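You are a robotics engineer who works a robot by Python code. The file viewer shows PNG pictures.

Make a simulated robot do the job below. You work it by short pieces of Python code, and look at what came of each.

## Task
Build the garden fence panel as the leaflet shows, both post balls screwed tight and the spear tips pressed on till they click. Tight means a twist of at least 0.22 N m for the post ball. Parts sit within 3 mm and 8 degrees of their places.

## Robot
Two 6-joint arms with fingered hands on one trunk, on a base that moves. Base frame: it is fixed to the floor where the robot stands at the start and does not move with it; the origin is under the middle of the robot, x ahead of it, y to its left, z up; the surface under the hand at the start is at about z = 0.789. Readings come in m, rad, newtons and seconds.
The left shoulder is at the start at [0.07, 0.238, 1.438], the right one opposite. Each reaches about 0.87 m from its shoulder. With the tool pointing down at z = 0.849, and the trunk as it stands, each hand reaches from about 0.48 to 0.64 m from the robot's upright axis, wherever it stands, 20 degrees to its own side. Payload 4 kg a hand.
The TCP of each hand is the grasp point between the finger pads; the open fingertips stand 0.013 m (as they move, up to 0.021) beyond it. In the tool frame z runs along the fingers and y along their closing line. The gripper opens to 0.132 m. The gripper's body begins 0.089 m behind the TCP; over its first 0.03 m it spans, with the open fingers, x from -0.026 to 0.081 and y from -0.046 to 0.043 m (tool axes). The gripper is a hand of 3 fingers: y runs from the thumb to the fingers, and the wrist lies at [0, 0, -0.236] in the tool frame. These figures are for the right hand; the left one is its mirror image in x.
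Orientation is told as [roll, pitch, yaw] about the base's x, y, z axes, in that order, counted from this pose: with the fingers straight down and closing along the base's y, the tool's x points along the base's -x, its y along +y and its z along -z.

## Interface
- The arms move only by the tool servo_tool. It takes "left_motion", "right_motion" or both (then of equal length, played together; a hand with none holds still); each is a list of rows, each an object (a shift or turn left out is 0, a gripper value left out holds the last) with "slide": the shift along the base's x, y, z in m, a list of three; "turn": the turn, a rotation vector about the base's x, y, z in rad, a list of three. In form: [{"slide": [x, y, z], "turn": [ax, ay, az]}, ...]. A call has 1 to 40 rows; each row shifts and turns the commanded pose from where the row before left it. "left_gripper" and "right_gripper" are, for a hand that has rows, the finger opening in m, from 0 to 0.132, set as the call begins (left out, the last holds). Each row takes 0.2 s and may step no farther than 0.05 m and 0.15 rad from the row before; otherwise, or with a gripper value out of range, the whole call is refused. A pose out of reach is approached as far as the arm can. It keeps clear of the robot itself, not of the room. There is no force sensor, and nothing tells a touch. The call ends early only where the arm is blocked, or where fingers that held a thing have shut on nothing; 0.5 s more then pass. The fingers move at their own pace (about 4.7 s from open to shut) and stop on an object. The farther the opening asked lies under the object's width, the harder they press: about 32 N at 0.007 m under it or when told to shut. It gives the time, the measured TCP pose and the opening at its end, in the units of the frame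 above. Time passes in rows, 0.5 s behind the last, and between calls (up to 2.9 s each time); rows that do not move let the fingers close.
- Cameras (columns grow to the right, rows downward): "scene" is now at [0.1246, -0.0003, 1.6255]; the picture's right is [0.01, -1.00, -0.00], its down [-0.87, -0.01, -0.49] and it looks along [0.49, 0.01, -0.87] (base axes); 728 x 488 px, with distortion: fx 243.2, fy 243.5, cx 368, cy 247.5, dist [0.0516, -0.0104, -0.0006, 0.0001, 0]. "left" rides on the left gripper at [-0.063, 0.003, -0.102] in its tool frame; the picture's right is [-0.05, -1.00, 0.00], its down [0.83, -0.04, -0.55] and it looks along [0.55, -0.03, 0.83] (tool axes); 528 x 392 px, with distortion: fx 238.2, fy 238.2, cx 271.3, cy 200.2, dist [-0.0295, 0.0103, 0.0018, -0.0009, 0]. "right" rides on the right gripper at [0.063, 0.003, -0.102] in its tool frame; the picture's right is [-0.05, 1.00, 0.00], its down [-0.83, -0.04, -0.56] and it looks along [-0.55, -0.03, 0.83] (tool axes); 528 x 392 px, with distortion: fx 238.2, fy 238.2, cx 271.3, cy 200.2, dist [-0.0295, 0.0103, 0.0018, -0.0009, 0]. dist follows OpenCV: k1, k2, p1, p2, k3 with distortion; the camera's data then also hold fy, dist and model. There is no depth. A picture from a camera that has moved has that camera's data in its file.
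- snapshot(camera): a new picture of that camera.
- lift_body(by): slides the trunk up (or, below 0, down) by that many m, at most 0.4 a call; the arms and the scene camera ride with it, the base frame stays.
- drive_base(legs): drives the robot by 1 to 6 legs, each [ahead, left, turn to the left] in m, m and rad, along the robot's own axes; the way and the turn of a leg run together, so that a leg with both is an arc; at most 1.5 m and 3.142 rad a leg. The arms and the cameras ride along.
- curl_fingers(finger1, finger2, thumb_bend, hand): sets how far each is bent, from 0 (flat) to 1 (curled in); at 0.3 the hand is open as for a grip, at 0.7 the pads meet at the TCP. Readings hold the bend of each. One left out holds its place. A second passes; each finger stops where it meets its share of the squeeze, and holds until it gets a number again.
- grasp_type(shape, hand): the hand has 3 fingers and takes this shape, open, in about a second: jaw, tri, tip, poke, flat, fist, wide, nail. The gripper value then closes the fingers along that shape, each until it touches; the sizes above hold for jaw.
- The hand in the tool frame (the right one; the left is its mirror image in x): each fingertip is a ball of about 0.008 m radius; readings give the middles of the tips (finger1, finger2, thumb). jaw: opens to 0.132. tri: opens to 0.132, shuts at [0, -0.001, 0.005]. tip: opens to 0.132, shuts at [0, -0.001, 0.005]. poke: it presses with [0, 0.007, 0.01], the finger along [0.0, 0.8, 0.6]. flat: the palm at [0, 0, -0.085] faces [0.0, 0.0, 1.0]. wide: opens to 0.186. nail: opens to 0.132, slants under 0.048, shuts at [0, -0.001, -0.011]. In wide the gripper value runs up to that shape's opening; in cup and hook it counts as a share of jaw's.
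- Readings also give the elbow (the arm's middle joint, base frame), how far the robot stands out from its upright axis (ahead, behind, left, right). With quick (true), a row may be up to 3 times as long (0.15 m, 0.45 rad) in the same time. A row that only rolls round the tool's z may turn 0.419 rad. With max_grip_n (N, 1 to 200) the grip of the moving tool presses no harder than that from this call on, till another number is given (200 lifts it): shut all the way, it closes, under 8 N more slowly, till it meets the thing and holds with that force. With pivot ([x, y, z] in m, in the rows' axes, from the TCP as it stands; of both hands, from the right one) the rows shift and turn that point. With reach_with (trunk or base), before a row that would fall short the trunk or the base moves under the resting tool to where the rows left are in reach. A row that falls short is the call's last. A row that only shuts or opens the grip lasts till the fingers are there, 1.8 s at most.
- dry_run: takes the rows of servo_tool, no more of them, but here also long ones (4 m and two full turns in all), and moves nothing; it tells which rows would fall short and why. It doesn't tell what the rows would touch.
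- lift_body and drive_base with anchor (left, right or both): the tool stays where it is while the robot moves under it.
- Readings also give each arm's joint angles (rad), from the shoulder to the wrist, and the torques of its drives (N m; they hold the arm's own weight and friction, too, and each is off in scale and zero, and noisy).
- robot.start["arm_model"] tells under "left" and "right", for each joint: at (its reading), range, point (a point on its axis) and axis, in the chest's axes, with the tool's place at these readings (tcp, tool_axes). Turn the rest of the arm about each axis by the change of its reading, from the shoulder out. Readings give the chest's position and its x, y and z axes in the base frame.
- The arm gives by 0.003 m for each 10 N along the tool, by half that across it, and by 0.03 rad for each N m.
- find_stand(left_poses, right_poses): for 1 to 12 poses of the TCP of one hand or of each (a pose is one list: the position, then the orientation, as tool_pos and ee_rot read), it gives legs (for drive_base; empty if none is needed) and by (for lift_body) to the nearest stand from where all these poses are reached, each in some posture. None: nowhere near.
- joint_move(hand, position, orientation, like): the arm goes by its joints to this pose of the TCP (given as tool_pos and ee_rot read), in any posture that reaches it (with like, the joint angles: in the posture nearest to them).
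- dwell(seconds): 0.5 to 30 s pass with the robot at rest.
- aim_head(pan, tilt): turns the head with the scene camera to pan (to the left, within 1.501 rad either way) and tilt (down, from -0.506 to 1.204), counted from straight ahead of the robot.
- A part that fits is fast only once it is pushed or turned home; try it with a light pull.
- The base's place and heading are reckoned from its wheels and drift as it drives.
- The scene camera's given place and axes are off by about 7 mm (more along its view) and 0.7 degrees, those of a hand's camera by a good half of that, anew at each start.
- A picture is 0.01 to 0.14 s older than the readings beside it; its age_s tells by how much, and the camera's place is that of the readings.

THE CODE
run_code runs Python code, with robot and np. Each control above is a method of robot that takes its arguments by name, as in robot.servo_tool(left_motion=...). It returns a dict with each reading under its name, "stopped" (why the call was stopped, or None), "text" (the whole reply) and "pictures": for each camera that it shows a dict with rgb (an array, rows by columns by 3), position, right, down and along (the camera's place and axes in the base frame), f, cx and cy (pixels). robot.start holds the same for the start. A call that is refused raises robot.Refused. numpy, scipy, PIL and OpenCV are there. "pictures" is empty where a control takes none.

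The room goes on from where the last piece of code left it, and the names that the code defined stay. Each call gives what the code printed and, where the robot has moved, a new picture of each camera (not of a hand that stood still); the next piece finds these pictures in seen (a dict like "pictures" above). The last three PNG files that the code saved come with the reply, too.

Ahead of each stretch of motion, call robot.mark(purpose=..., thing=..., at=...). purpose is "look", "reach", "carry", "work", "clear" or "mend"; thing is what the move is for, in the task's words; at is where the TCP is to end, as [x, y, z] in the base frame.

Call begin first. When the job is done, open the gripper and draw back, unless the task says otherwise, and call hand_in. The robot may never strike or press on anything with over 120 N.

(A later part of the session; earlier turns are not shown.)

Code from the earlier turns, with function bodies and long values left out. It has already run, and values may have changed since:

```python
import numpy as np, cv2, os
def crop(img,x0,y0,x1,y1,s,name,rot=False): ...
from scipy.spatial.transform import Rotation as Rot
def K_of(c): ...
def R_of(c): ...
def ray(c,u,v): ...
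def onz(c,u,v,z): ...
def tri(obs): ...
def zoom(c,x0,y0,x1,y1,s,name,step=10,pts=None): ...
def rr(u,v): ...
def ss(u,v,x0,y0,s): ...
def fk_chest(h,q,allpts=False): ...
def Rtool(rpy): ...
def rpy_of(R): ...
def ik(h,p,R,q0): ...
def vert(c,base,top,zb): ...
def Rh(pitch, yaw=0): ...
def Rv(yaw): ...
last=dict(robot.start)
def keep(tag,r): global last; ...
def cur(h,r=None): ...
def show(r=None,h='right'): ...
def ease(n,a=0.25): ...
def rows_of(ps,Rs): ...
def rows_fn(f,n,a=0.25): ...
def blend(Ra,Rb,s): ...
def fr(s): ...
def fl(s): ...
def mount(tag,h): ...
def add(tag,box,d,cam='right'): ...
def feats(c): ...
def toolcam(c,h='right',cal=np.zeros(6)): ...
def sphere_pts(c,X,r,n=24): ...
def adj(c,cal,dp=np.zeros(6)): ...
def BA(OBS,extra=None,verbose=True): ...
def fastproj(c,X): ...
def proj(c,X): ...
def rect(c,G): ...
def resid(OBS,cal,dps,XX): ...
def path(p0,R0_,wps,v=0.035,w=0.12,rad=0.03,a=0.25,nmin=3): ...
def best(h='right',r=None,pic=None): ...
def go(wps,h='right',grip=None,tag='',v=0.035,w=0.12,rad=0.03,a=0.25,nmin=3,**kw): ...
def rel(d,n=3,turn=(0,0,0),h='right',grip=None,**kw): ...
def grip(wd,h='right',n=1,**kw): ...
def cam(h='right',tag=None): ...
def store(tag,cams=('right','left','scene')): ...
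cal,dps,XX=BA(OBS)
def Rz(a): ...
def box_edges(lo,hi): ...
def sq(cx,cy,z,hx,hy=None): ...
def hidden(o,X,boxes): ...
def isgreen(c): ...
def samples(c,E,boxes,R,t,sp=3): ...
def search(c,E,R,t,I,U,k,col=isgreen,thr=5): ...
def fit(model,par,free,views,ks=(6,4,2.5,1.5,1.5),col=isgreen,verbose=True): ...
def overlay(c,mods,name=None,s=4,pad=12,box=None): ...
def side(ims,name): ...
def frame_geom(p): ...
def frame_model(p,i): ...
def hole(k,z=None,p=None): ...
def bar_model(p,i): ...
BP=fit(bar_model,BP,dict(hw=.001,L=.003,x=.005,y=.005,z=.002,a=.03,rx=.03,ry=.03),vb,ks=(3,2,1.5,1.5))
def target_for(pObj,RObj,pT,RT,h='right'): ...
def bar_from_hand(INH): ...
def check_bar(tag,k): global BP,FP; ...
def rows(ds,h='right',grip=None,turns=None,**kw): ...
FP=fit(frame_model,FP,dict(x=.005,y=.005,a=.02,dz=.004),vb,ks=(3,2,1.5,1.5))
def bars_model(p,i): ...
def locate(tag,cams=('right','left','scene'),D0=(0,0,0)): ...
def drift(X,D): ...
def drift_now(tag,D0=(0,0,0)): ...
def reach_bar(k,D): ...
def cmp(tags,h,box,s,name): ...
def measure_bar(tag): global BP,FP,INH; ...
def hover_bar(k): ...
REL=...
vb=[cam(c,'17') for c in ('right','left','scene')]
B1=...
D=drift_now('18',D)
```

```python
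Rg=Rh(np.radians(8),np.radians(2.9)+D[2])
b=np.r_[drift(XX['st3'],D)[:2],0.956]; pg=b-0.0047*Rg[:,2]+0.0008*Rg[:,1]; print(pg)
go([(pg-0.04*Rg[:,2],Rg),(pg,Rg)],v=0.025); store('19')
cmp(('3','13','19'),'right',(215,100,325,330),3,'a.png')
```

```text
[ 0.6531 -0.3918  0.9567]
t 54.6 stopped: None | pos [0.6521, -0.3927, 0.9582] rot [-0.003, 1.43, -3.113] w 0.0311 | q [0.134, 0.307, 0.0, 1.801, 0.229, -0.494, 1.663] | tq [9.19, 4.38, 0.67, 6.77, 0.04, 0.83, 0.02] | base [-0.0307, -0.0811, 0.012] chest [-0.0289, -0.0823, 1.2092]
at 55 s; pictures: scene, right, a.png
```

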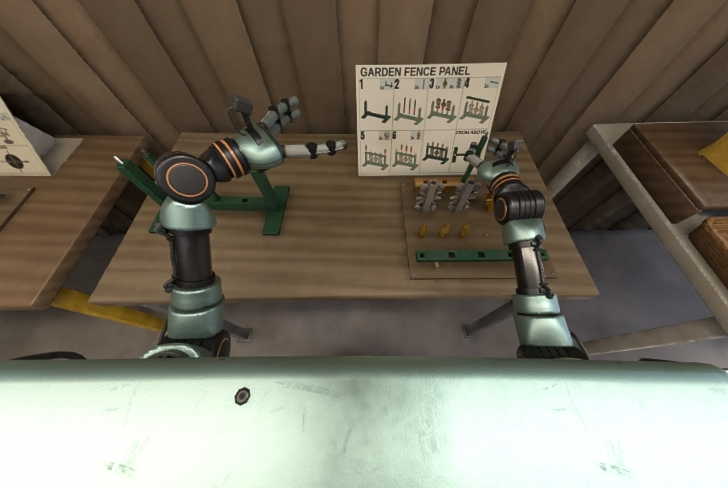

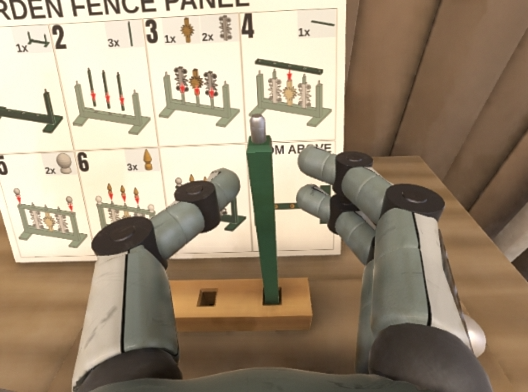

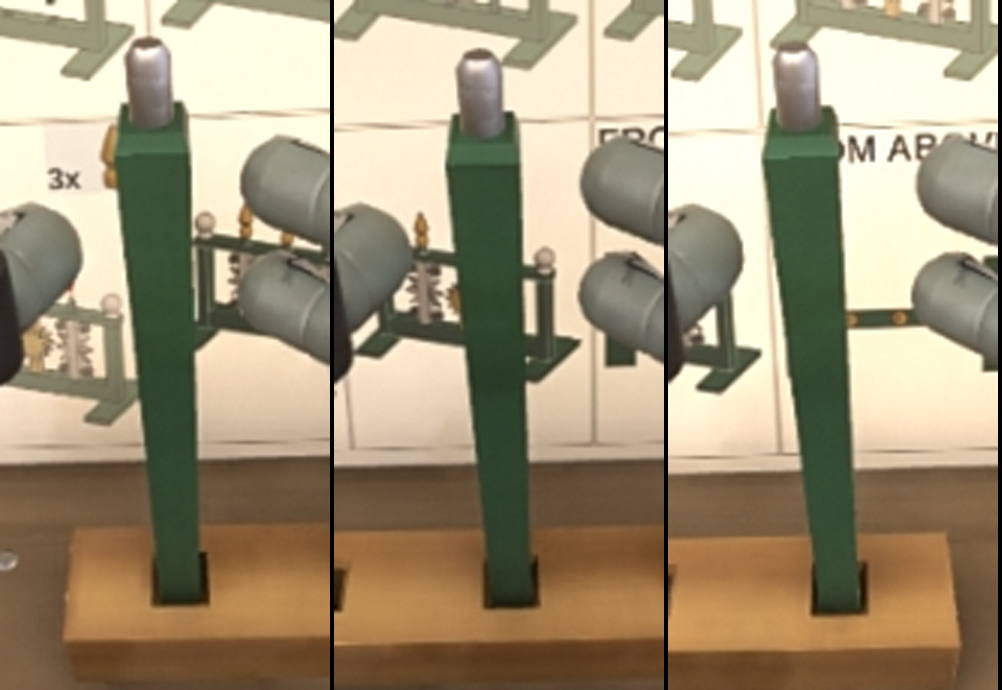

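```python
rows([[0,0.001,0],[0,0.001,0]]+[[0,0,0]]*4,grip=0.0,max_grip_n=20); print(last['right_fingertips'])
assert 0.006<last['right_width']<0.011
robot.mark(purpose='carry',thing='third bar',at=[0.561,0.285,0.960])
rel([0,0,0.11],n=8)
show(keep('drive',robot.drive_base(legs=[[0.008,0.65,-0.02]])))
store('20'); measure_bar('20')
```

```text
t 56.3 stopped: None | pos [0.6537, -0.3914, 0.9576] rot [-0.002, 1.43, -3.111] w 0.0099 | q [0.136, 0.3, 0.0, 1.801, 0.225, -0.494, 1.66] | tq [9.03, 4.44, 0.58, 7.03, 0.02, 0.96, 0.01] | base [-0.0307, -0.0811, 0.012] chest [-0.0289, -0.0823, 1.2092]
[[0.0123, 0.0097, 0.005], [-0.0122, 0.0096, 0.0054], [0.0004, -0.0129, 0.0032]]
t 58.2 stopped: None | pos [0.6539, -0.3904, 1.0673] rot [-0.002, 1.43, -3.111] w 0.0098 | q [0.284, 0.374, 0.0, 1.977, 0.244, -0.81, 1.742] | tq [10.38, 4.38, 0.71, 6.24, -0.12, 1.02, -0.03] | base [-0.0307, -0.0811, 0.012] chest [-0.0286, -0.0824, 1.2092]
t 62.0 stopped: None | pos [0.6542, 0.2382, 1.0664] rot [-0.011, 1.432, 3.141] w 0.0098 | q [0.284, 0.375, 0.0, 1.977, 0.244, -0.808, 1.744] | tq [10.55, 5.1, 0.63, 6.11, 0.03, 1.17, -0.07] | base [-0.0236, 0.5659, -0.021] chest [-0.0194, 0.5645, 1.208]
{'x': 0.6597, 'y': 0.2385, 'z': 0.904, 'a': 0.004, 'rx': 0.005, 'ry': -0.0119} n [66, 13, 37] med 0.19
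in hand [-0.1597 -0.0013  0.028 ]
{'x': 0.5662, 'y': 0.3608, 'a': -0.0065, 'dz': -0.0007} n [223, 233] med 0.25
at 62 s; pictures: scene, right, left, b.png
```

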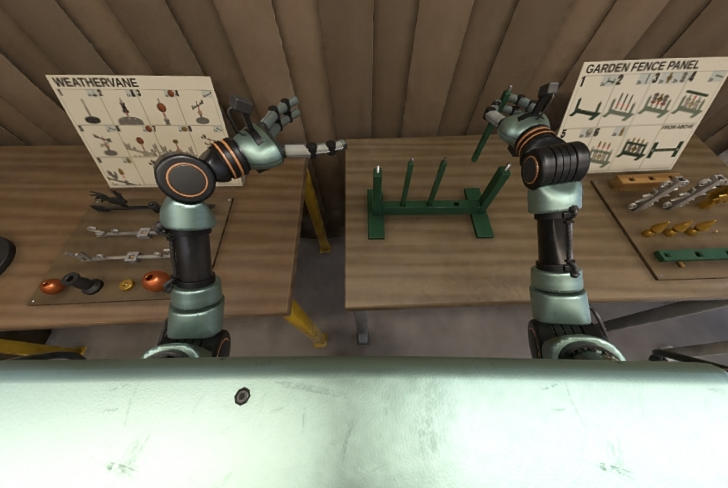

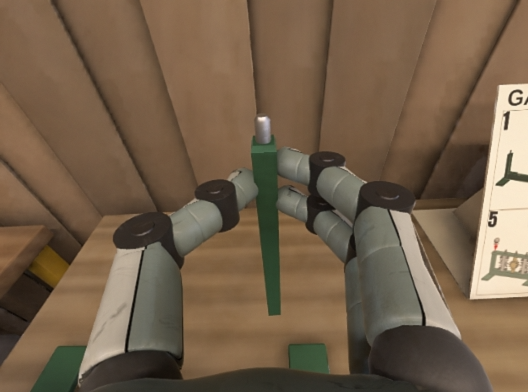

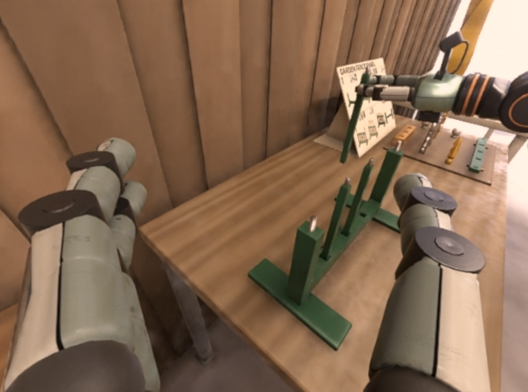

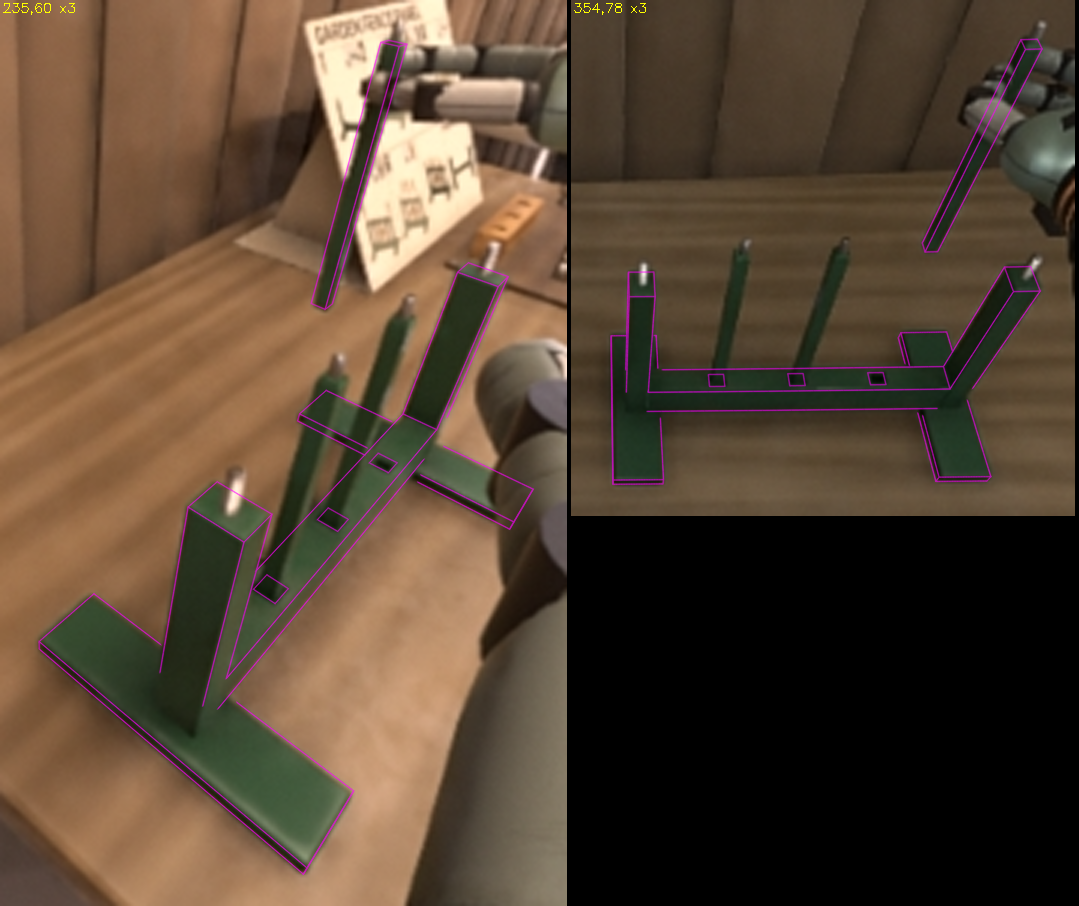

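```python
hover_bar(-1); store('21'); check_bar('21',-1)
cmp(('15','21'),'right',(240,285,315,345),7,'b.png')
```

```text
t 64.4 stopped: None | pos [0.5636, 0.2821, 1.0033] rot [0.048, 1.419, -3.092] w 0.0098 | q [-0.08, 0.253, 0.0, 2.234, 0.052, -0.728, 1.773] | tq [6.43, 2.8, 0.56, 6.63, 0.01, 0.99, -0.02] | base [-0.0236, 0.566, -0.021] chest [-0.0193, 0.5653, 1.2074]
{'x': 0.5659, 'y': 0.2823, 'z': 0.8405, 'a': 0.0137, 'rx': -0.0045, 'ry': -0.0027} n [53, 29, 35] med 0.21
{'x': 0.5672, 'y': 0.3599, 'a': -0.0046, 'dz': -0.0011} n [131, 196, 186] med 0.25
hole-bar [ 0.001  -0.0019 -0.0151]
at 64 s; pictures: scene, right, a.png, b.png
```

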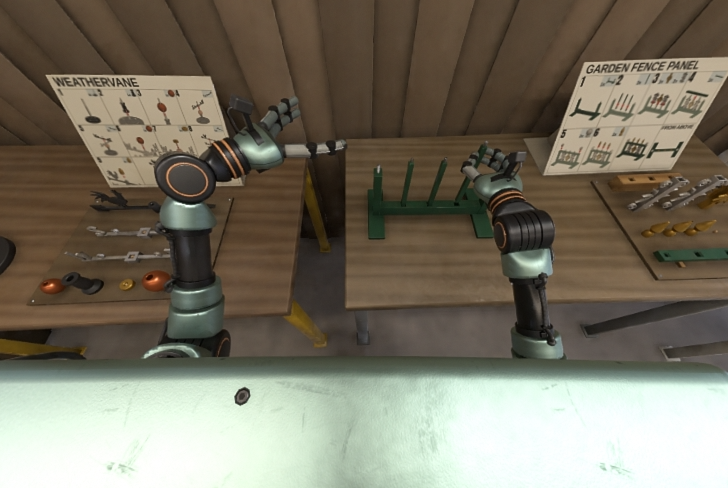

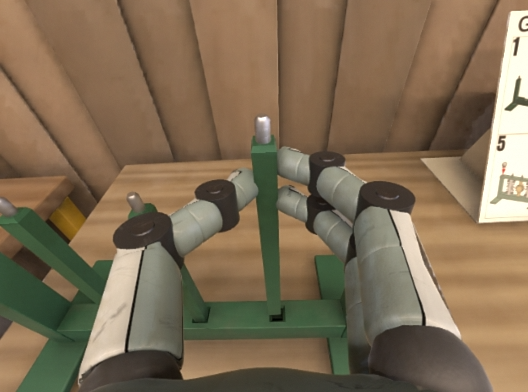

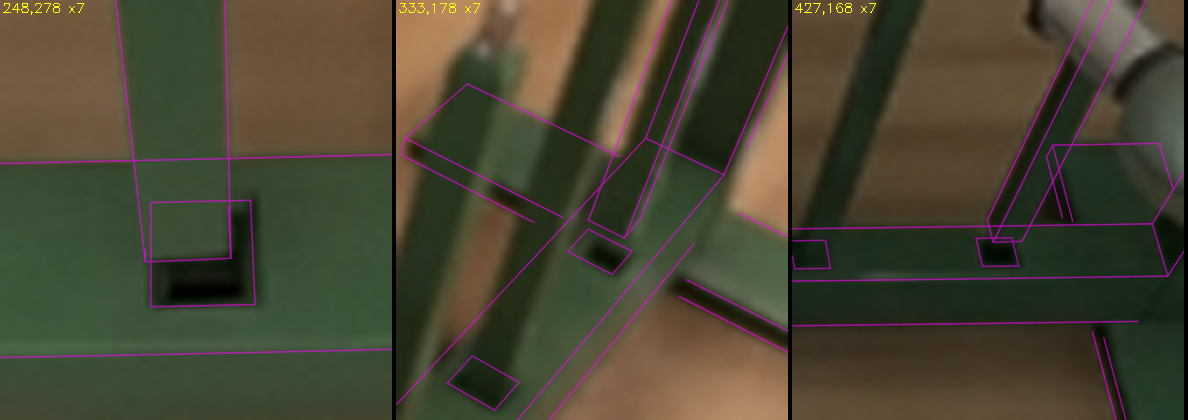

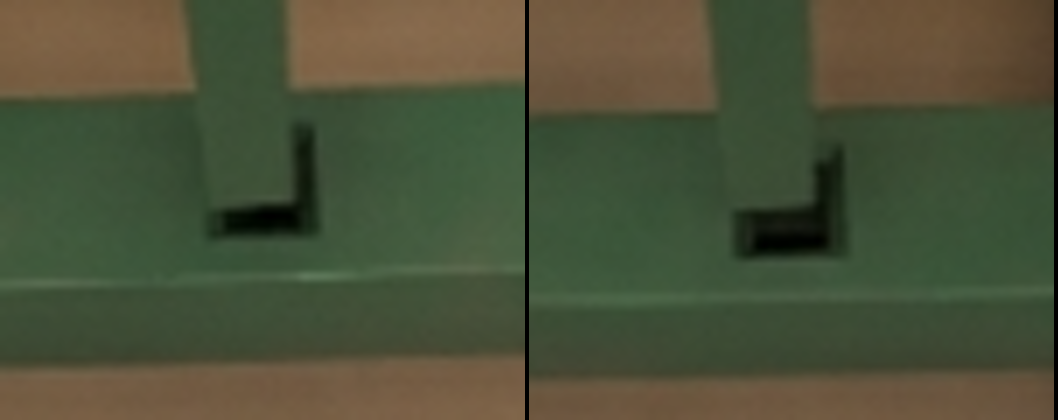

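```python
rows([[0.0003,-0.0012,-0.002],[0.0002,-0.0008,-0.003]]+[[0,0,-0.0045]]*3+[[0,0,-0.006]]*3+[[0,0,-0.004],[0,0,-0.003],[0,0,-0.002]],turns=[[0,0,-0.008]]*2)
store('22'); cmp(('10','21','22'),'right',(225,100,325,330),3,'b.png')
```

```text
t 66.9 stopped: None | pos [0.5646, 0.2811, 0.9602] rot [0.05, 1.423, -3.105] w 0.0097 | q [-0.134, 0.206, 0.0, 2.138, 0.014, -0.581, 1.758] | tq [2.91, 2.04, 0.71, 4.54, 0.08, 0.07, -0.03] | base [-0.0236, 0.566, -0.021] chest [-0.0206, 0.5661, 1.2083]
at 67 s; pictures: scene, right, b.png
```

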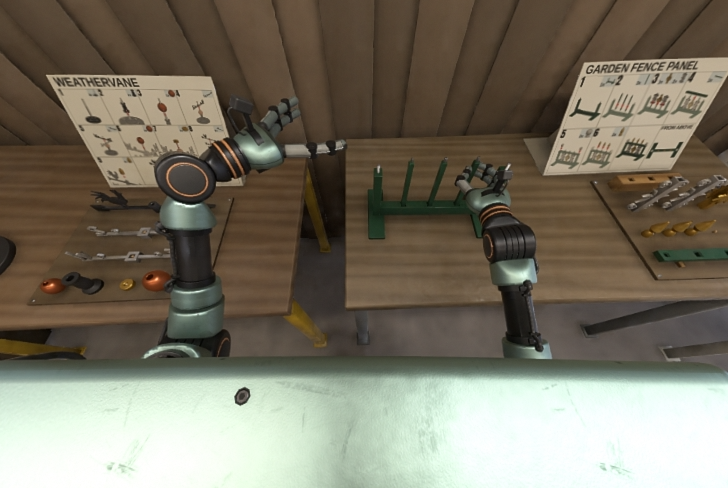

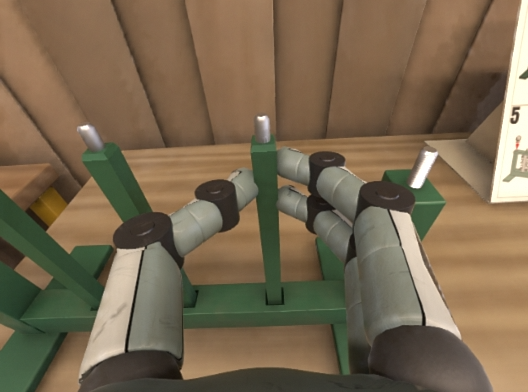

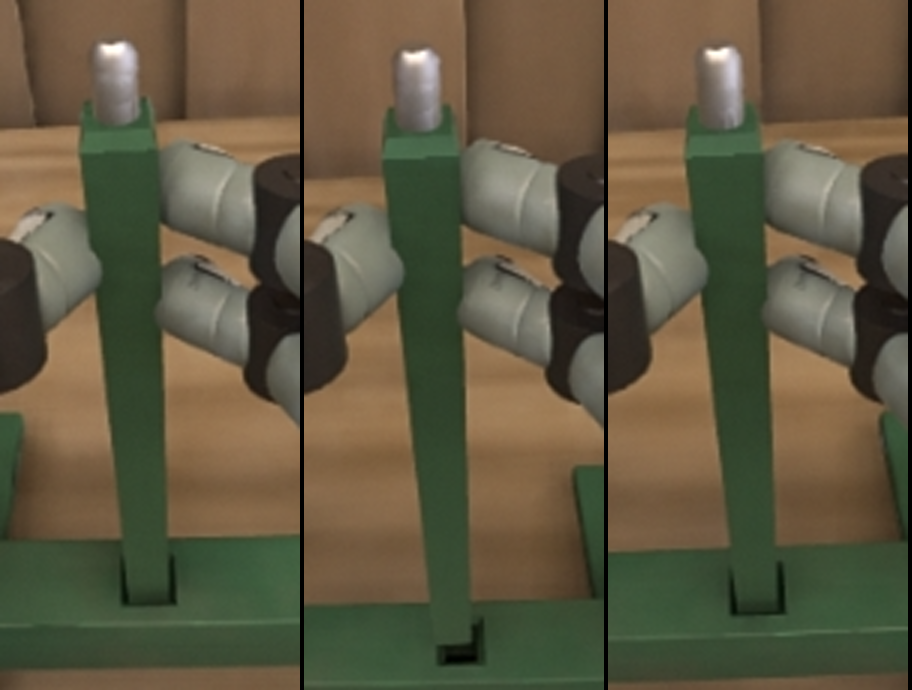

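```python
robot.mark(purpose='clear',thing='third bar',at=[0.513,0.281,0.985])
rows(REL,grip=0.032)
store('23')
vb=[cam(c,'23') for c in ('right','left','scene')]
FP=fit(frame_model,FP,dict(x=.005,y=.005,a=.02,dz=.004),vb,ks=(3,2,1.5,1.5))
for k in (1,0,-1):
    h=hole(k); B1=fit(bar_model,dict(hw=0.006,L=0.1835,x=h[0],y=h[1],z=0.797,a=0.0,rx=0,ry=0),dict(x=.002,y=.002,z=.002,a=.02,rx=.03,ry=.03),vb,ks=(4,2,1.5,1.2))
assert abs(B1['rx'])<0.05 and abs(B1['ry'])<0.05
def drive_to(x,y,hd):
    bx,by,bh=last['robot x, y, heading']; dth=hd-bh
    d=Rz(-(bh+dth/2))@np.array([x-bx,y-by,0])
    show(keep('drive',robot.drive_base(legs=[[float(d[0]),float(d[1]),float(dth)]])))
robot.mark(purpose='reach',thing='first scroll ornament',at=[0.565,-0.263,0.90])
show(keep('lift',robot.lift_body(by=0.28,anchor='left'))); show(h='left'); print(last['trunk travel left (down, up)'])
drive_to(-0.018,0.04,-0.015)
store('24'); D=drift_now('24',D)
```

```text
t 69.4 stopped: None | pos [0.5125, 0.2799, 0.9832] rot [0.043, 1.417, -3.115] w 0.0303 | q [-0.274, 0.312, 0.0, 2.346, -0.054, -0.66, 1.916] | tq [3.14, 3.81, 0.56, 6.92, -0.23, 0.96, 0.03] | base [-0.0236, 0.566, -0.021] chest [-0.0195, 0.5653, 1.2094]
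{'x': 0.5666, 'y': 0.3607, 'a': -0.0057, 'dz': -0.0005} n [200, 208, 187] med 0.26
{'x': 0.5676, 'y': 0.4403, 'z': 0.7969, 'a': -0.0051, 'rx': -0.0003, 'ry': -0.0017} n [29, 35, 40] med 0.21
{'x': 0.567, 'y': 0.3604, 'z': 0.7973, 'a': 0.0025, 'rx': 0.0008, 'ry': -0.0037} n [31, 36, 41] med 0.22
{'x': 0.566, 'y': 0.2809, 'z': 0.7968, 'a': -0.0273, 'rx': 0.0003, 'ry': 0.0008} n [50, 36, 21] med 0.21
t 73.9 stopped: None | pos [0.5133, 0.2796, 1.2637] rot [0.041, 1.416, -3.116] w 0.0303 | q [-0.274, 0.314, 0.0, 2.344, -0.054, -0.658, 1.918] | tq [4.05, 3.86, 0.69, 7.02, -0.05, 0.79, 0.02] | base [-0.0236, 0.566, -0.021] chest [-0.0194, 0.5654, 1.4893]
t 73.9 stopped: None | pos [0.5357, 0.6514, 1.1014] rot [0.002, -1.486, -0.861] w 0.132 | q [-0.054, 0.096, 0.0, 1.574, 1.599, -0.836, 0.007] | tq [8.34, 1.11, -1.86, 9.5, 0.55, -0.05, 0.22] | base [-0.0236, 0.566, -0.021] chest [-0.0194, 0.5654, 1.4893]
[-0.934, 0.006]
t 77.6 stopped: None | pos [0.5167, -0.2542, 1.2653] rot [0.039, 1.416, -3.117] w 0.0303 | q [-0.274, 0.316, 0.0, 2.346, -0.054, -0.66, 1.92] | tq [3.19, 3.57, 0.63, 7.06, -0.12, 0.89, 0.01] | base [-0.0163, 0.0287, -0.02] chest [-0.0158, 0.0293, 1.4877]
drift [-0.0133 -0.0099 -0.0193] [55] 0.11957814660588895
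drift [-0.0108 -0.0122 -0.0207] [50] 0.06220394230908255
at 78 s; pictures: scene, right, left
```

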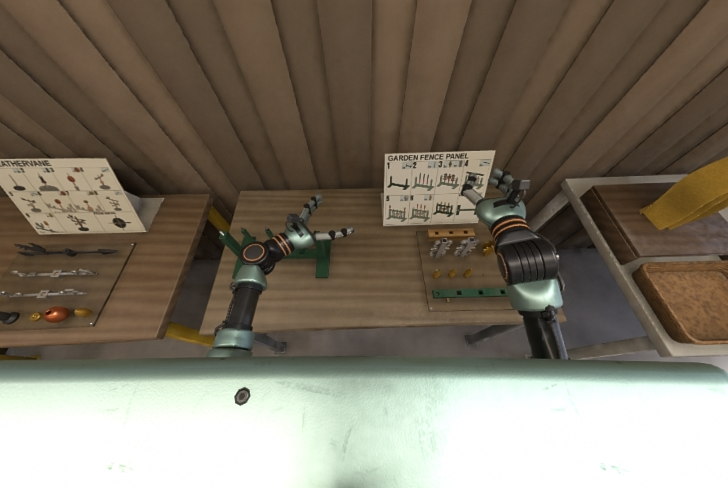

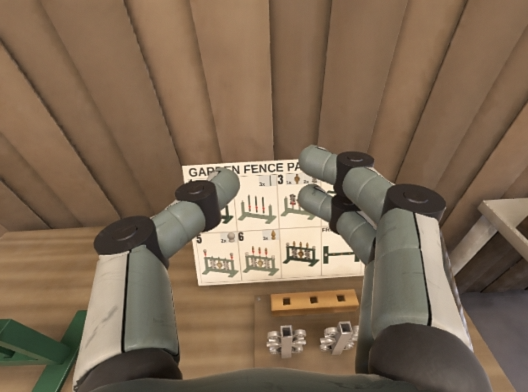

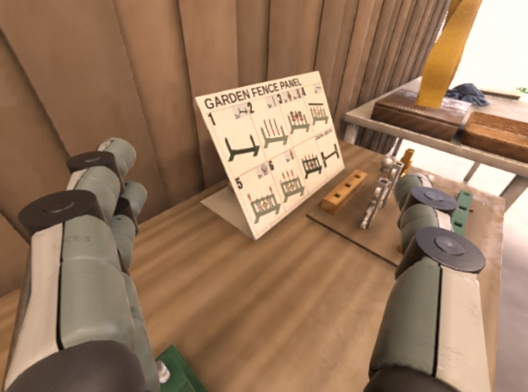

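```python
S1=np.mean([XX[k] for k in ('s1BL','s1BR','s1FR','s1FL')],0); S2=np.mean([XX[k] for k in ('s2BL','s2BR','s2FR','s2FL')],0); print(S1,S2)
pa,Ra=best(); Rb_=Rv(-np.pi/2+0.045+D[2]); pb=drift(S1,D)+[0,0,0.03]
def fr(s):
    R=blend(Ra,Rb_,min(1,s*1.15))
    w=(1-s)*(pa-0.236*Ra[:,2])+s*(pb-0.236*Rb_[:,2])+[0.03*np.sin(np.pi*s),0,0.02*np.sin(np.pi*s)]; return w+0.236*R[:,2],R
rm=rows_fn(fr,22,0.2); print(max(np.linalg.norm(r['turn']) for r in rm),max(np.linalg.norm(r['slide']) for r in rm),[fr(s)[0].round(3) for s in (0.25,0.5,0.75,0.87,1)])
d=robot.dry_run(right_motion=rm); print(d['text'])
if 'every row' in d['text']:
    show(keep('turn',robot.servo_tool(right_motion=rm,right_gripper=0.038)))
    store('25')
```

```text
[ 0.5705 -0.2585  0.912 ] [ 0.5741 -0.3577  0.9132]
0.1238215153270314 0.025468176966543885 [array([ 0.572, -0.201,  1.169]), array([ 0.577, -0.192,  1.072]), array([ 0.55 , -0.233,  0.992]), array([ 0.535, -0.267,  0.966]), array([ 0.559, -0.269,  0.942])]
every row is in reach
right fingertips at the last pose, as now bent (base frame): [[0.583, -0.256, 0.937], [0.583, -0.28, 0.937], [0.534, -0.269, 0.938]]
t 82.4 stopped: None | pos [0.5582, -0.2675, 0.943] rot [-0.003, 0.005, -1.55] w 0.0373 | q [0.579, 0.096, 0.0, 0.904, 0.086, -1.487, -0.101] | tq [13.8, 1.2, 0.57, 6.26, 0.06, 0.08, -0.03] | base [-0.0163, 0.0287, -0.02] chest [-0.0135, 0.032, 1.4873]
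at 82 s; pictures: scene, right
```

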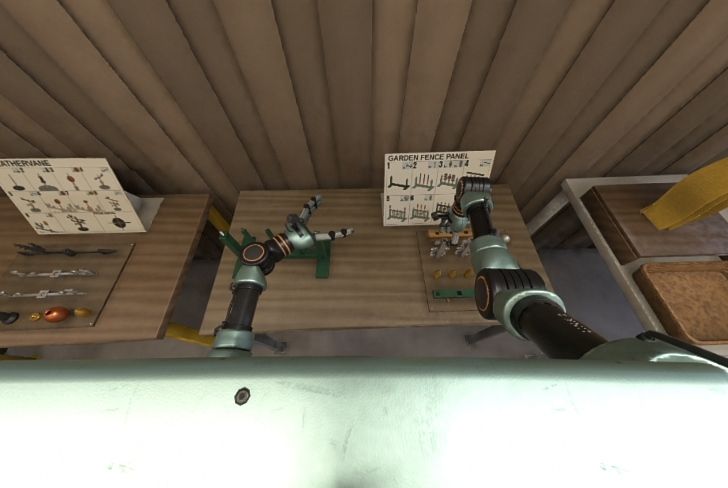

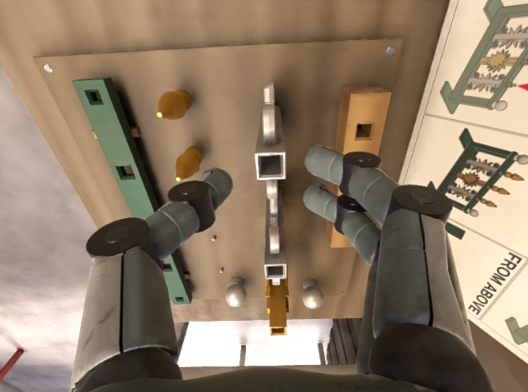

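```python
def tube_model(p,i):   # origin at top centre
    b=(np.array([-p['hw'],-p['hw'],-p['L']]),np.array([p['hw'],p['hw'],0]))
    E=box_edges(*b); B=[b]
    if p.get('kind')=='s': B.append((np.array([-0.005,-0.033,-p['L']+0.004]),np.array([0.005,0.033,-0.004])))
    if p.get('kind')=='r': B+=[(np.array([g*0.012-0.003,-0.028,-p['L']/2-0.028]),np.array([g*0.012+0.003,0.028,-p['L']/2+0.028])) for g in (-1,1)]
    return E,B,Rot.from_euler('zxy',[p['a'],p['rx'],p['ry']]).as_matrix(),np.array([p['x'],p['y'],p['z']])
t=drift(S1,D); TP=dict(kind='s',hw=0.0094,L=0.122,x=t[0],y=t[1],z=0.912,a=0.025,rx=0,ry=0)
c=cam('right','25')
TP=fit(tube_model,TP,dict(x=.004,y=.004,z=.0007,a=.03,hw=.001),[c],ks=(4,2,1.5),col=None)
p,R=best(); print(p,rpy_of(R)); print(R.T@(tube_model(TP,0)[3]-p))
overlay(c,[tube_model(TP,0)],'a.png',s=7,box=(235,70,305,200))
zoom(c,215,240,335,345,7,'b.png')
```

```text
{'x': 0.5597, 'y': -0.271, 'z': 0.9121, 'a': 0.0045, 'hw': 0.0091} n [55] med 0.23
[ 0.5588 -0.2683  0.9424] [-0.0031  0.0048 -1.5488]
[-0.0028  0.001   0.0303]
at 82 s; pictures: a.png, b.png
```

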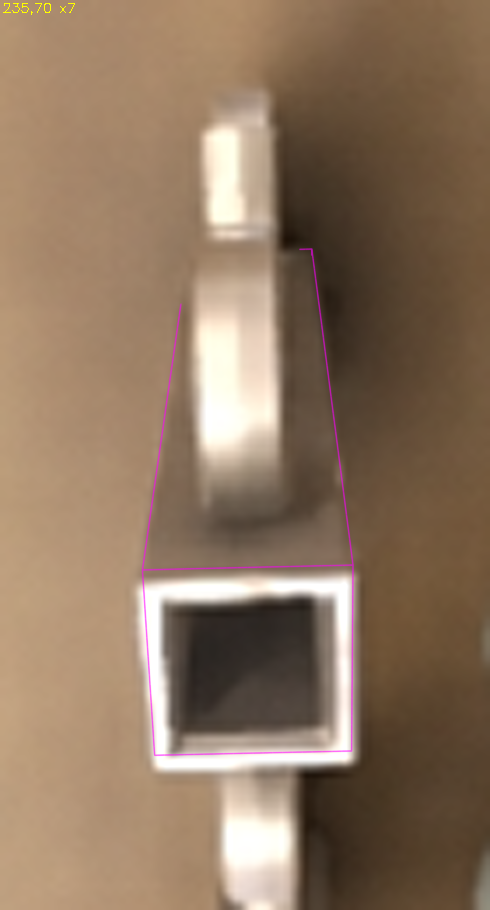

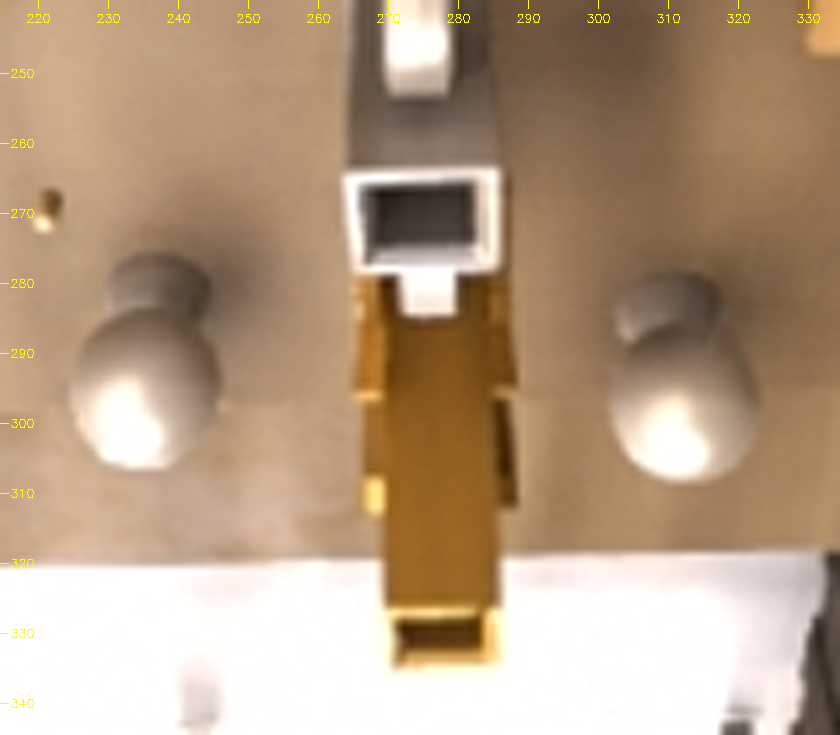

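```python
cs=[onz(c,*ss(*q,235,70,7),0.9125) for q in [(139,580),(356,574),(355,765),(156,771)]]; print(np.array(cs),np.mean(cs,0))
cs2=[onz(c,*ss(*q,215,240,7),0.9125) for q in [(344,174),(502,167),(500,267),(356,273)]]; print(np.array(cs2),np.mean(cs2,0),drift(S2,D))
rows([[0.0005,-0.001,-0.004],[0.0005,-0.0015,-0.008],[0.0003,-0.0005,-0.010],[0,0,-0.010],[0,0,-0.007],[0,0,-0.003]])
store('26'); c=cam('right','26'); p,R=best(); print(p)
TP=fit(tube_model,TP,dict(x=.004,y=.004,z=.002,a=.03,hw=.001),[c,cam('left','26')],ks=(4,2,1.5),col=None)
print(R.T@(tube_model(TP,0)[3]-p))
side([overlay(c,[tube_model(TP,0)],s=5,box=(195,85,345,255)),overlay(cam('left','26'),[tube_model(TP,0)],s=7,pad=25)],'a.png')
```

```text
[[ 0.5502 -0.2626  0.9125]
 [ 0.569  -0.2625  0.9125]
 [ 0.5691 -0.2813  0.9125]
 [ 0.5507 -0.2816  0.9125]] [ 0.5598 -0.272   0.9125]
[[ 0.5521 -0.3629  0.9125]
 [ 0.5711 -0.3621  0.9125]
 [ 0.5711 -0.3807  0.9125]
 [ 0.5529 -0.3814  0.9125]] [ 0.5618 -0.3718  0.9125] [ 0.5609 -0.3685  0.9132]
t 84.0 stopped: None | pos [0.5602, -0.2715, 0.9] rot [-0.003, 0.005, -1.55] w 0.0373 | q [0.651, 0.093, 0.0, 0.646, 0.082, -1.3, -0.119] | tq [13.71, 2.09, 0.67, 6.24, 0.08, -0.03, 0.01] | base [-0.0163, 0.0287, -0.02] chest [-0.0136, 0.032, 1.4873]
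[ 0.5605 -0.2715  0.8999]
{'x': 0.5599, 'y': -0.2721, 'z': 0.912, 'a': 0.0197, 'hw': 0.0093} n [68, 55] med 0.26
[-0.0005 -0.0006 -0.0121]
at 84 s; pictures: scene, right, a.png
```

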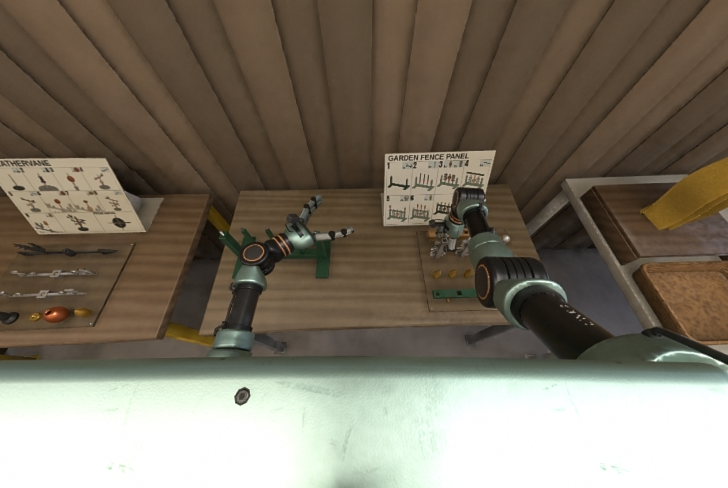

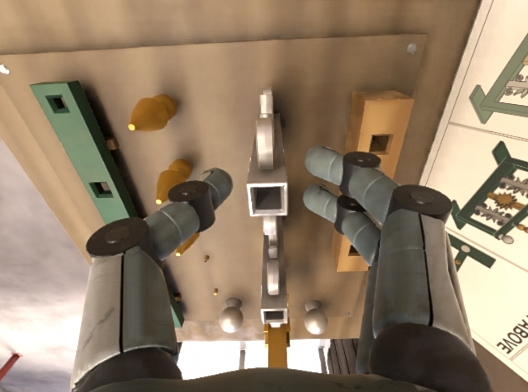

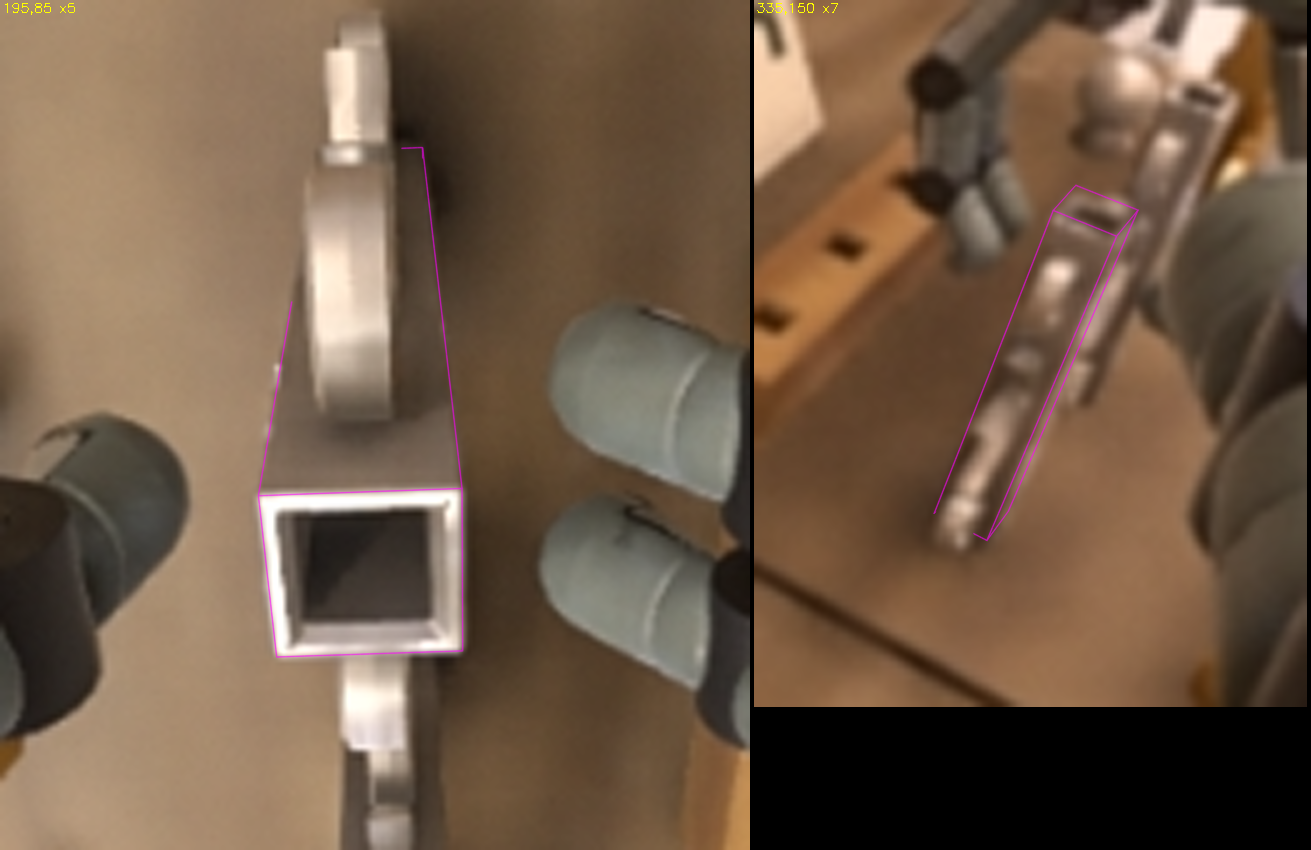

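```python
grip(0.0,max_grip_n=12)
store('27'); c=cam('right','27'); p,R=best(); print(p)
TP['hw']=0.0093
TP=fit(tube_model,TP,dict(x=.003,y=.003,z=.001,a=.03,rx=.03,ry=.03),[c,cam('left','27')],ks=(4,2,1.5),col=None)
print(R.T@(tube_model(TP,0)[3]-p))
side([overlay(c,[tube_model(TP,0)],s=4,box=(205,85,335,235)),overlay(cam('left','27'),[tube_model(TP,0)],s=6,pad=20)],'a.png')
```

```text
t 85.7 stopped: None | pos [0.5602, -0.2718, 0.8998] rot [-0.003, 0.005, -1.55] w 0.0139 | q [0.649, 0.093, 0.0, 0.646, 0.082, -1.3, -0.119] | tq [14.0, 1.41, 0.77, 6.37, 0.14, 0.02, 0.0] | base [-0.0163, 0.0287, -0.02] chest [-0.0134, 0.0319, 1.4873]
[[0.0117, 0.0165, 0.0046], [-0.0122, 0.015, 0.0047], [0.0, -0.0136, 0.0041]]
[ 0.5605 -0.2718  0.8996]
{'x': 0.5609, 'y': -0.277, 'z': 0.9037, 'a': 0.1887, 'rx': -0.006, 'ry': 0.0004} n [73, 56] med 0.27
[-0.0052  0.0003 -0.0041]
at 86 s; pictures: scene, right, a.png
```

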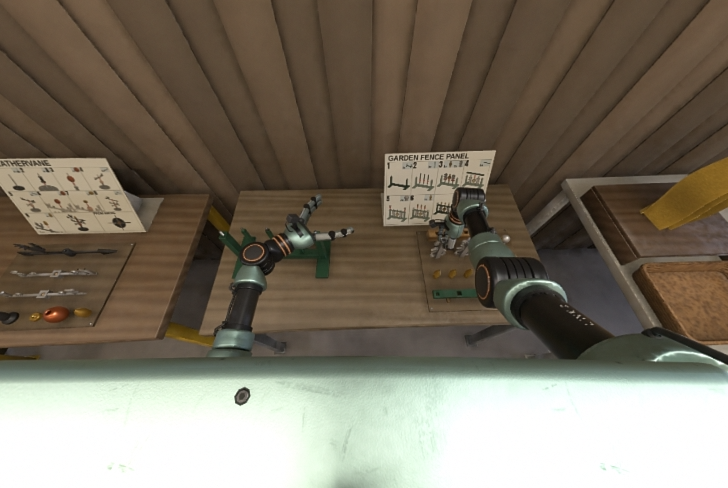

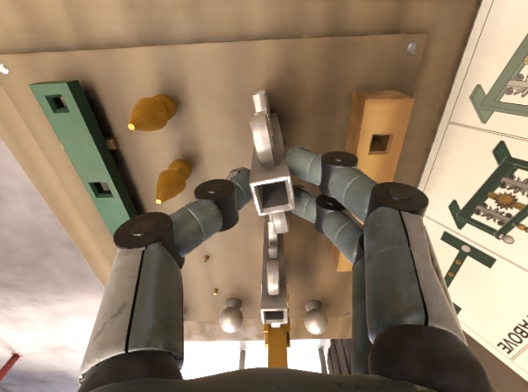

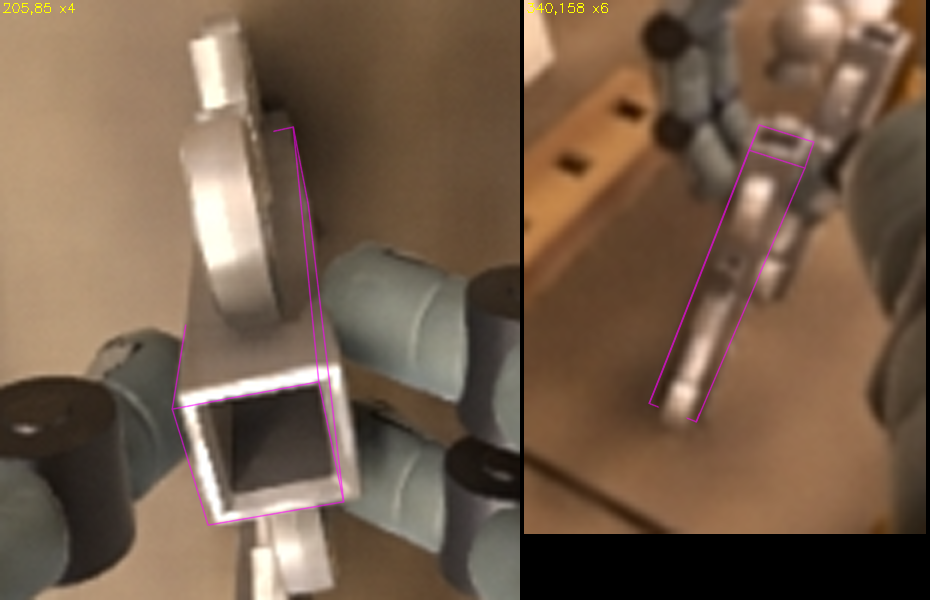

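```python
robot.mark(purpose='carry',thing='first scroll ornament',at=[0.567,0.44,0.937])
rows([[0,0,0.003],[0,0,0.006],[0,0,0.009],[0.001,0,0.012],[0.001,0,0.008]])
store('28')
cmp(('27','28'),'right',(215,80,325,230),5,'a.png')
print(last['right_fingertips'])
```

```text
t 87.2 stopped: None | pos [0.5611, -0.27, 0.9372] rot [-0.003, 0.005, -1.55] w 0.0135 | q [0.599, 0.098, 0.0, 0.853, 0.087, -1.457, -0.106] | tq [14.86, 2.24, 0.79, 6.32, 0.18, 0.12, -0.03] | base [-0.0163, 0.0287, -0.02] chest [-0.0134, 0.032, 1.4873]
[[0.0117, 0.0165, 0.0046], [-0.0122, 0.015, 0.0047], [0.0, -0.0136, 0.0041]]
at 87 s; pictures: scene, right, a.png
```

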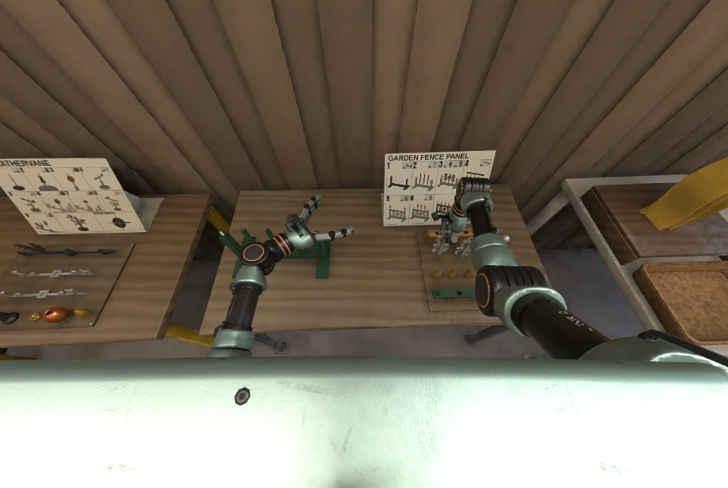

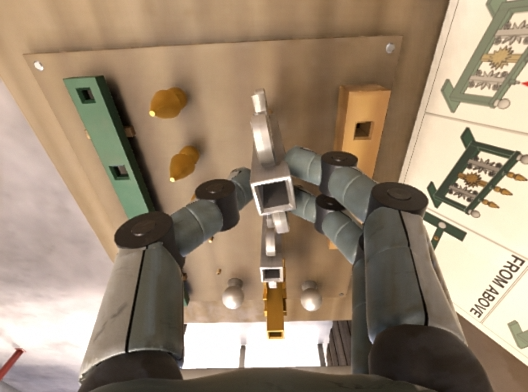

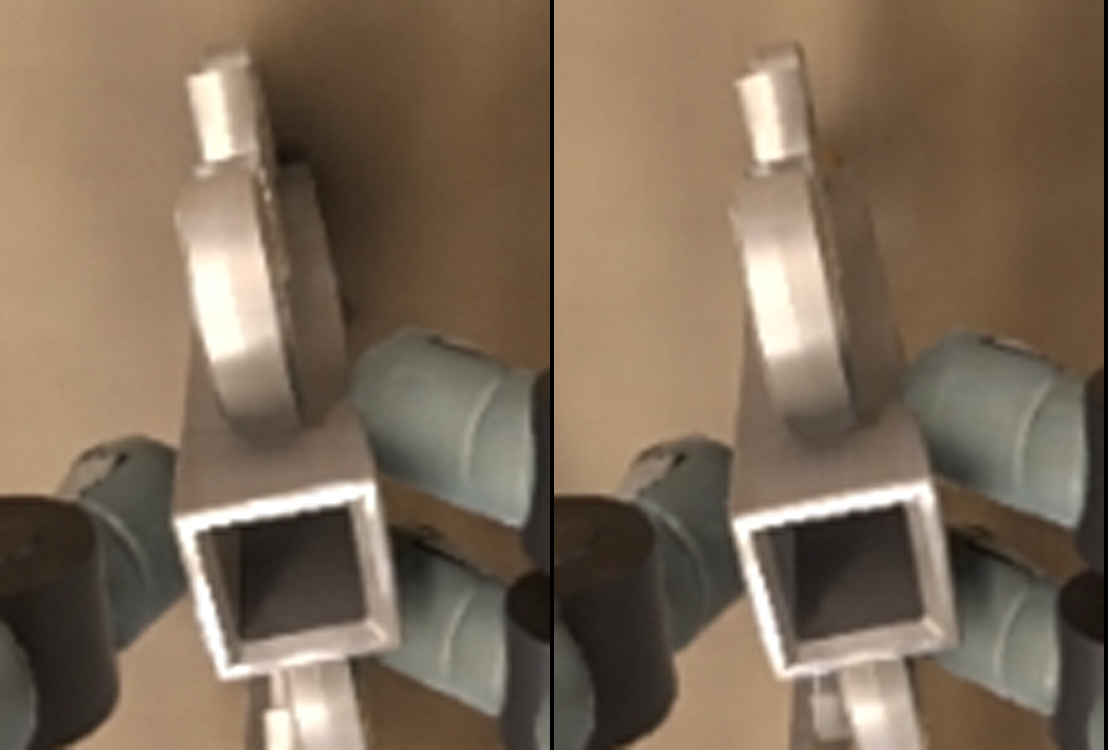

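```python
qv=last['right_joint angles']
for y in (-0.18,-0.25,-0.32):
  print(y,[(x,'%.3f-%.3f'%(min(ok),max(ok))) for x in (0.595,0.605,0.615,0.625) for ok in [[z for z in np.r_[np.arange(0.88,0.98,0.005),np.arange(1.1,1.2,0.005)] if ik('right',np.array([x,y,z-1.4873]),Rv(-1.76),qv)[1]<1e-4]]])
bx,by,bh=last['robot x, y, heading']
pt=np.array([bx,by,0])+Rz(bh)@[0.612,-0.22,1.13]
go([(pt,Rv(-1.75))],v=0.03)
store('29')
cmp(('28','29'),'right',(215,80,325,230),3,'a.png')
```

```text
-0.18 [(0.595, '0.900-1.135'), (0.605, '0.915-1.145'), (0.615, '0.930-1.160'), (0.625, '0.950-1.170')]
-0.25 [(0.595, '0.895-1.130'), (0.605, '0.910-1.140'), (0.615, '0.930-1.155'), (0.625, '0.945-1.165')]
-0.32 [(0.595, '0.905-1.140'), (0.605, '0.920-1.150'), (0.615, '0.940-1.165'), (0.625, '0.955-1.175')]
t 89.5 stopped: None | pos [0.5917, -0.2024, 1.132] rot [0.002, -0.005, -1.749] w 0.0135 | q [0.747, -0.037, 0.0, 1.229, -0.033, -1.972, 0.171] | tq [16.08, -0.47, 0.65, 6.3, 0.16, 0.13, 0.01] | base [-0.0163, 0.0287, -0.02] chest [-0.0132, 0.0322, 1.4873]
at 89 s; pictures: scene, right, a.png
```

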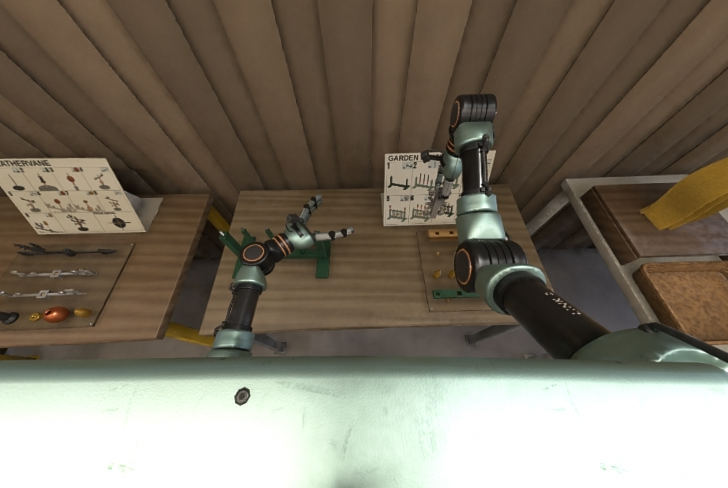

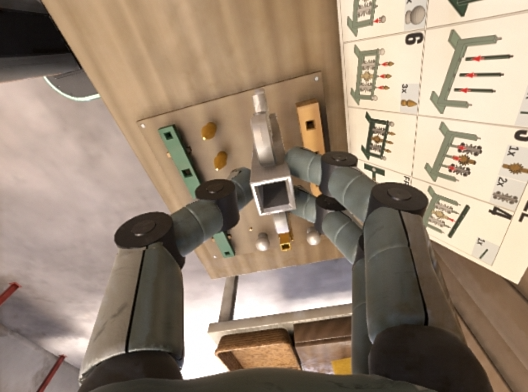

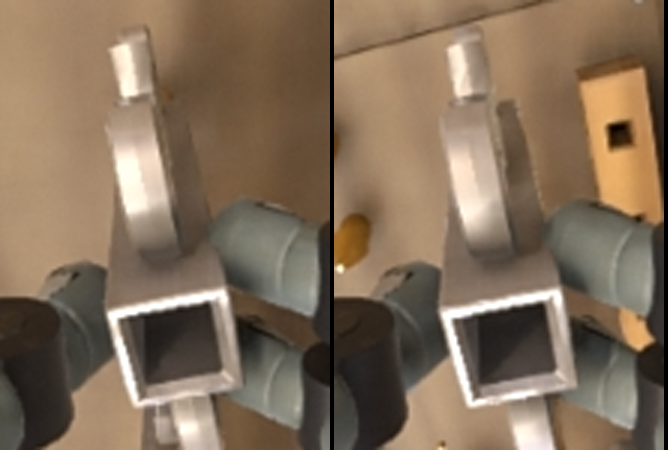

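```python
drive_to(-0.04,0.625,-0.015)
store('30')
vb=[cam(c,'30') for c in ('right','left','scene')]
def fb_model(p,i):   # frame with the three bars
    E,B,R,t=frame_model(dict(p,holes=()),i)
    for k in (-1,0,1):
        z0=0.951 if k in p.get('cov',()) else p['zr']
        b=(np.array([-.006,-.006+k*p['s'],z0]),np.array([.006,.006+k*p['s'],0.979])); B.append(b); E+=[e for e in box_edges(*b) if e[0][2]!=e[1][2]]
        if k in p.get('cov',()): B.append((np.array([-.0095,-.0095+k*p['s'],p['zr']]),np.array([.0095,.0095+k*p['s'],0.949])))
    return E,B,R,t
FP=fit(fb_model,FP,dict(x=.01,y=.01,a=.02,dz=.002),vb,ks=(6,4,2,1.5,1.5))
for c in vb: fit(fb_model,FP,dict(x=.01,y=.01,a=.02,dz=.002),[c],ks=(3,2,1.5))
side([overlay(c,[fb_model(FP,0)],s=3) for c in vb],'a.png')
```

```text
t 93.4 stopped: None | pos [0.5657, 0.4106, 1.1324] rot [0.002, -0.003, -1.736] w 0.0135 | q [0.745, -0.037, 0.0, 1.232, -0.033, -1.974, 0.171] | tq [15.44, -0.55, 0.65, 6.82, -0.01, 0.04, 0.01] | base [-0.0474, 0.6368, -0.008] chest [-0.0443, 0.6371, 1.4875]
{'x': 0.5635, 'y': 0.3561, 'a': -0.0111, 'dz': 0.0005} n [137, 278, 151] med 0.25
{'x': 0.564, 'y': 0.3561, 'a': -0.0103, 'dz': 0.0018} n [140] med 0.29
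{'x': 0.5629, 'y': 0.3567, 'a': -0.0136, 'dz': 0.0009} n [271] med 0.25
{'x': 0.5619, 'y': 0.3568, 'a': -0.0125, 'dz': 0.0017} n [154] med 0.22
at 93 s; pictures: scene, right, left, a.png
```

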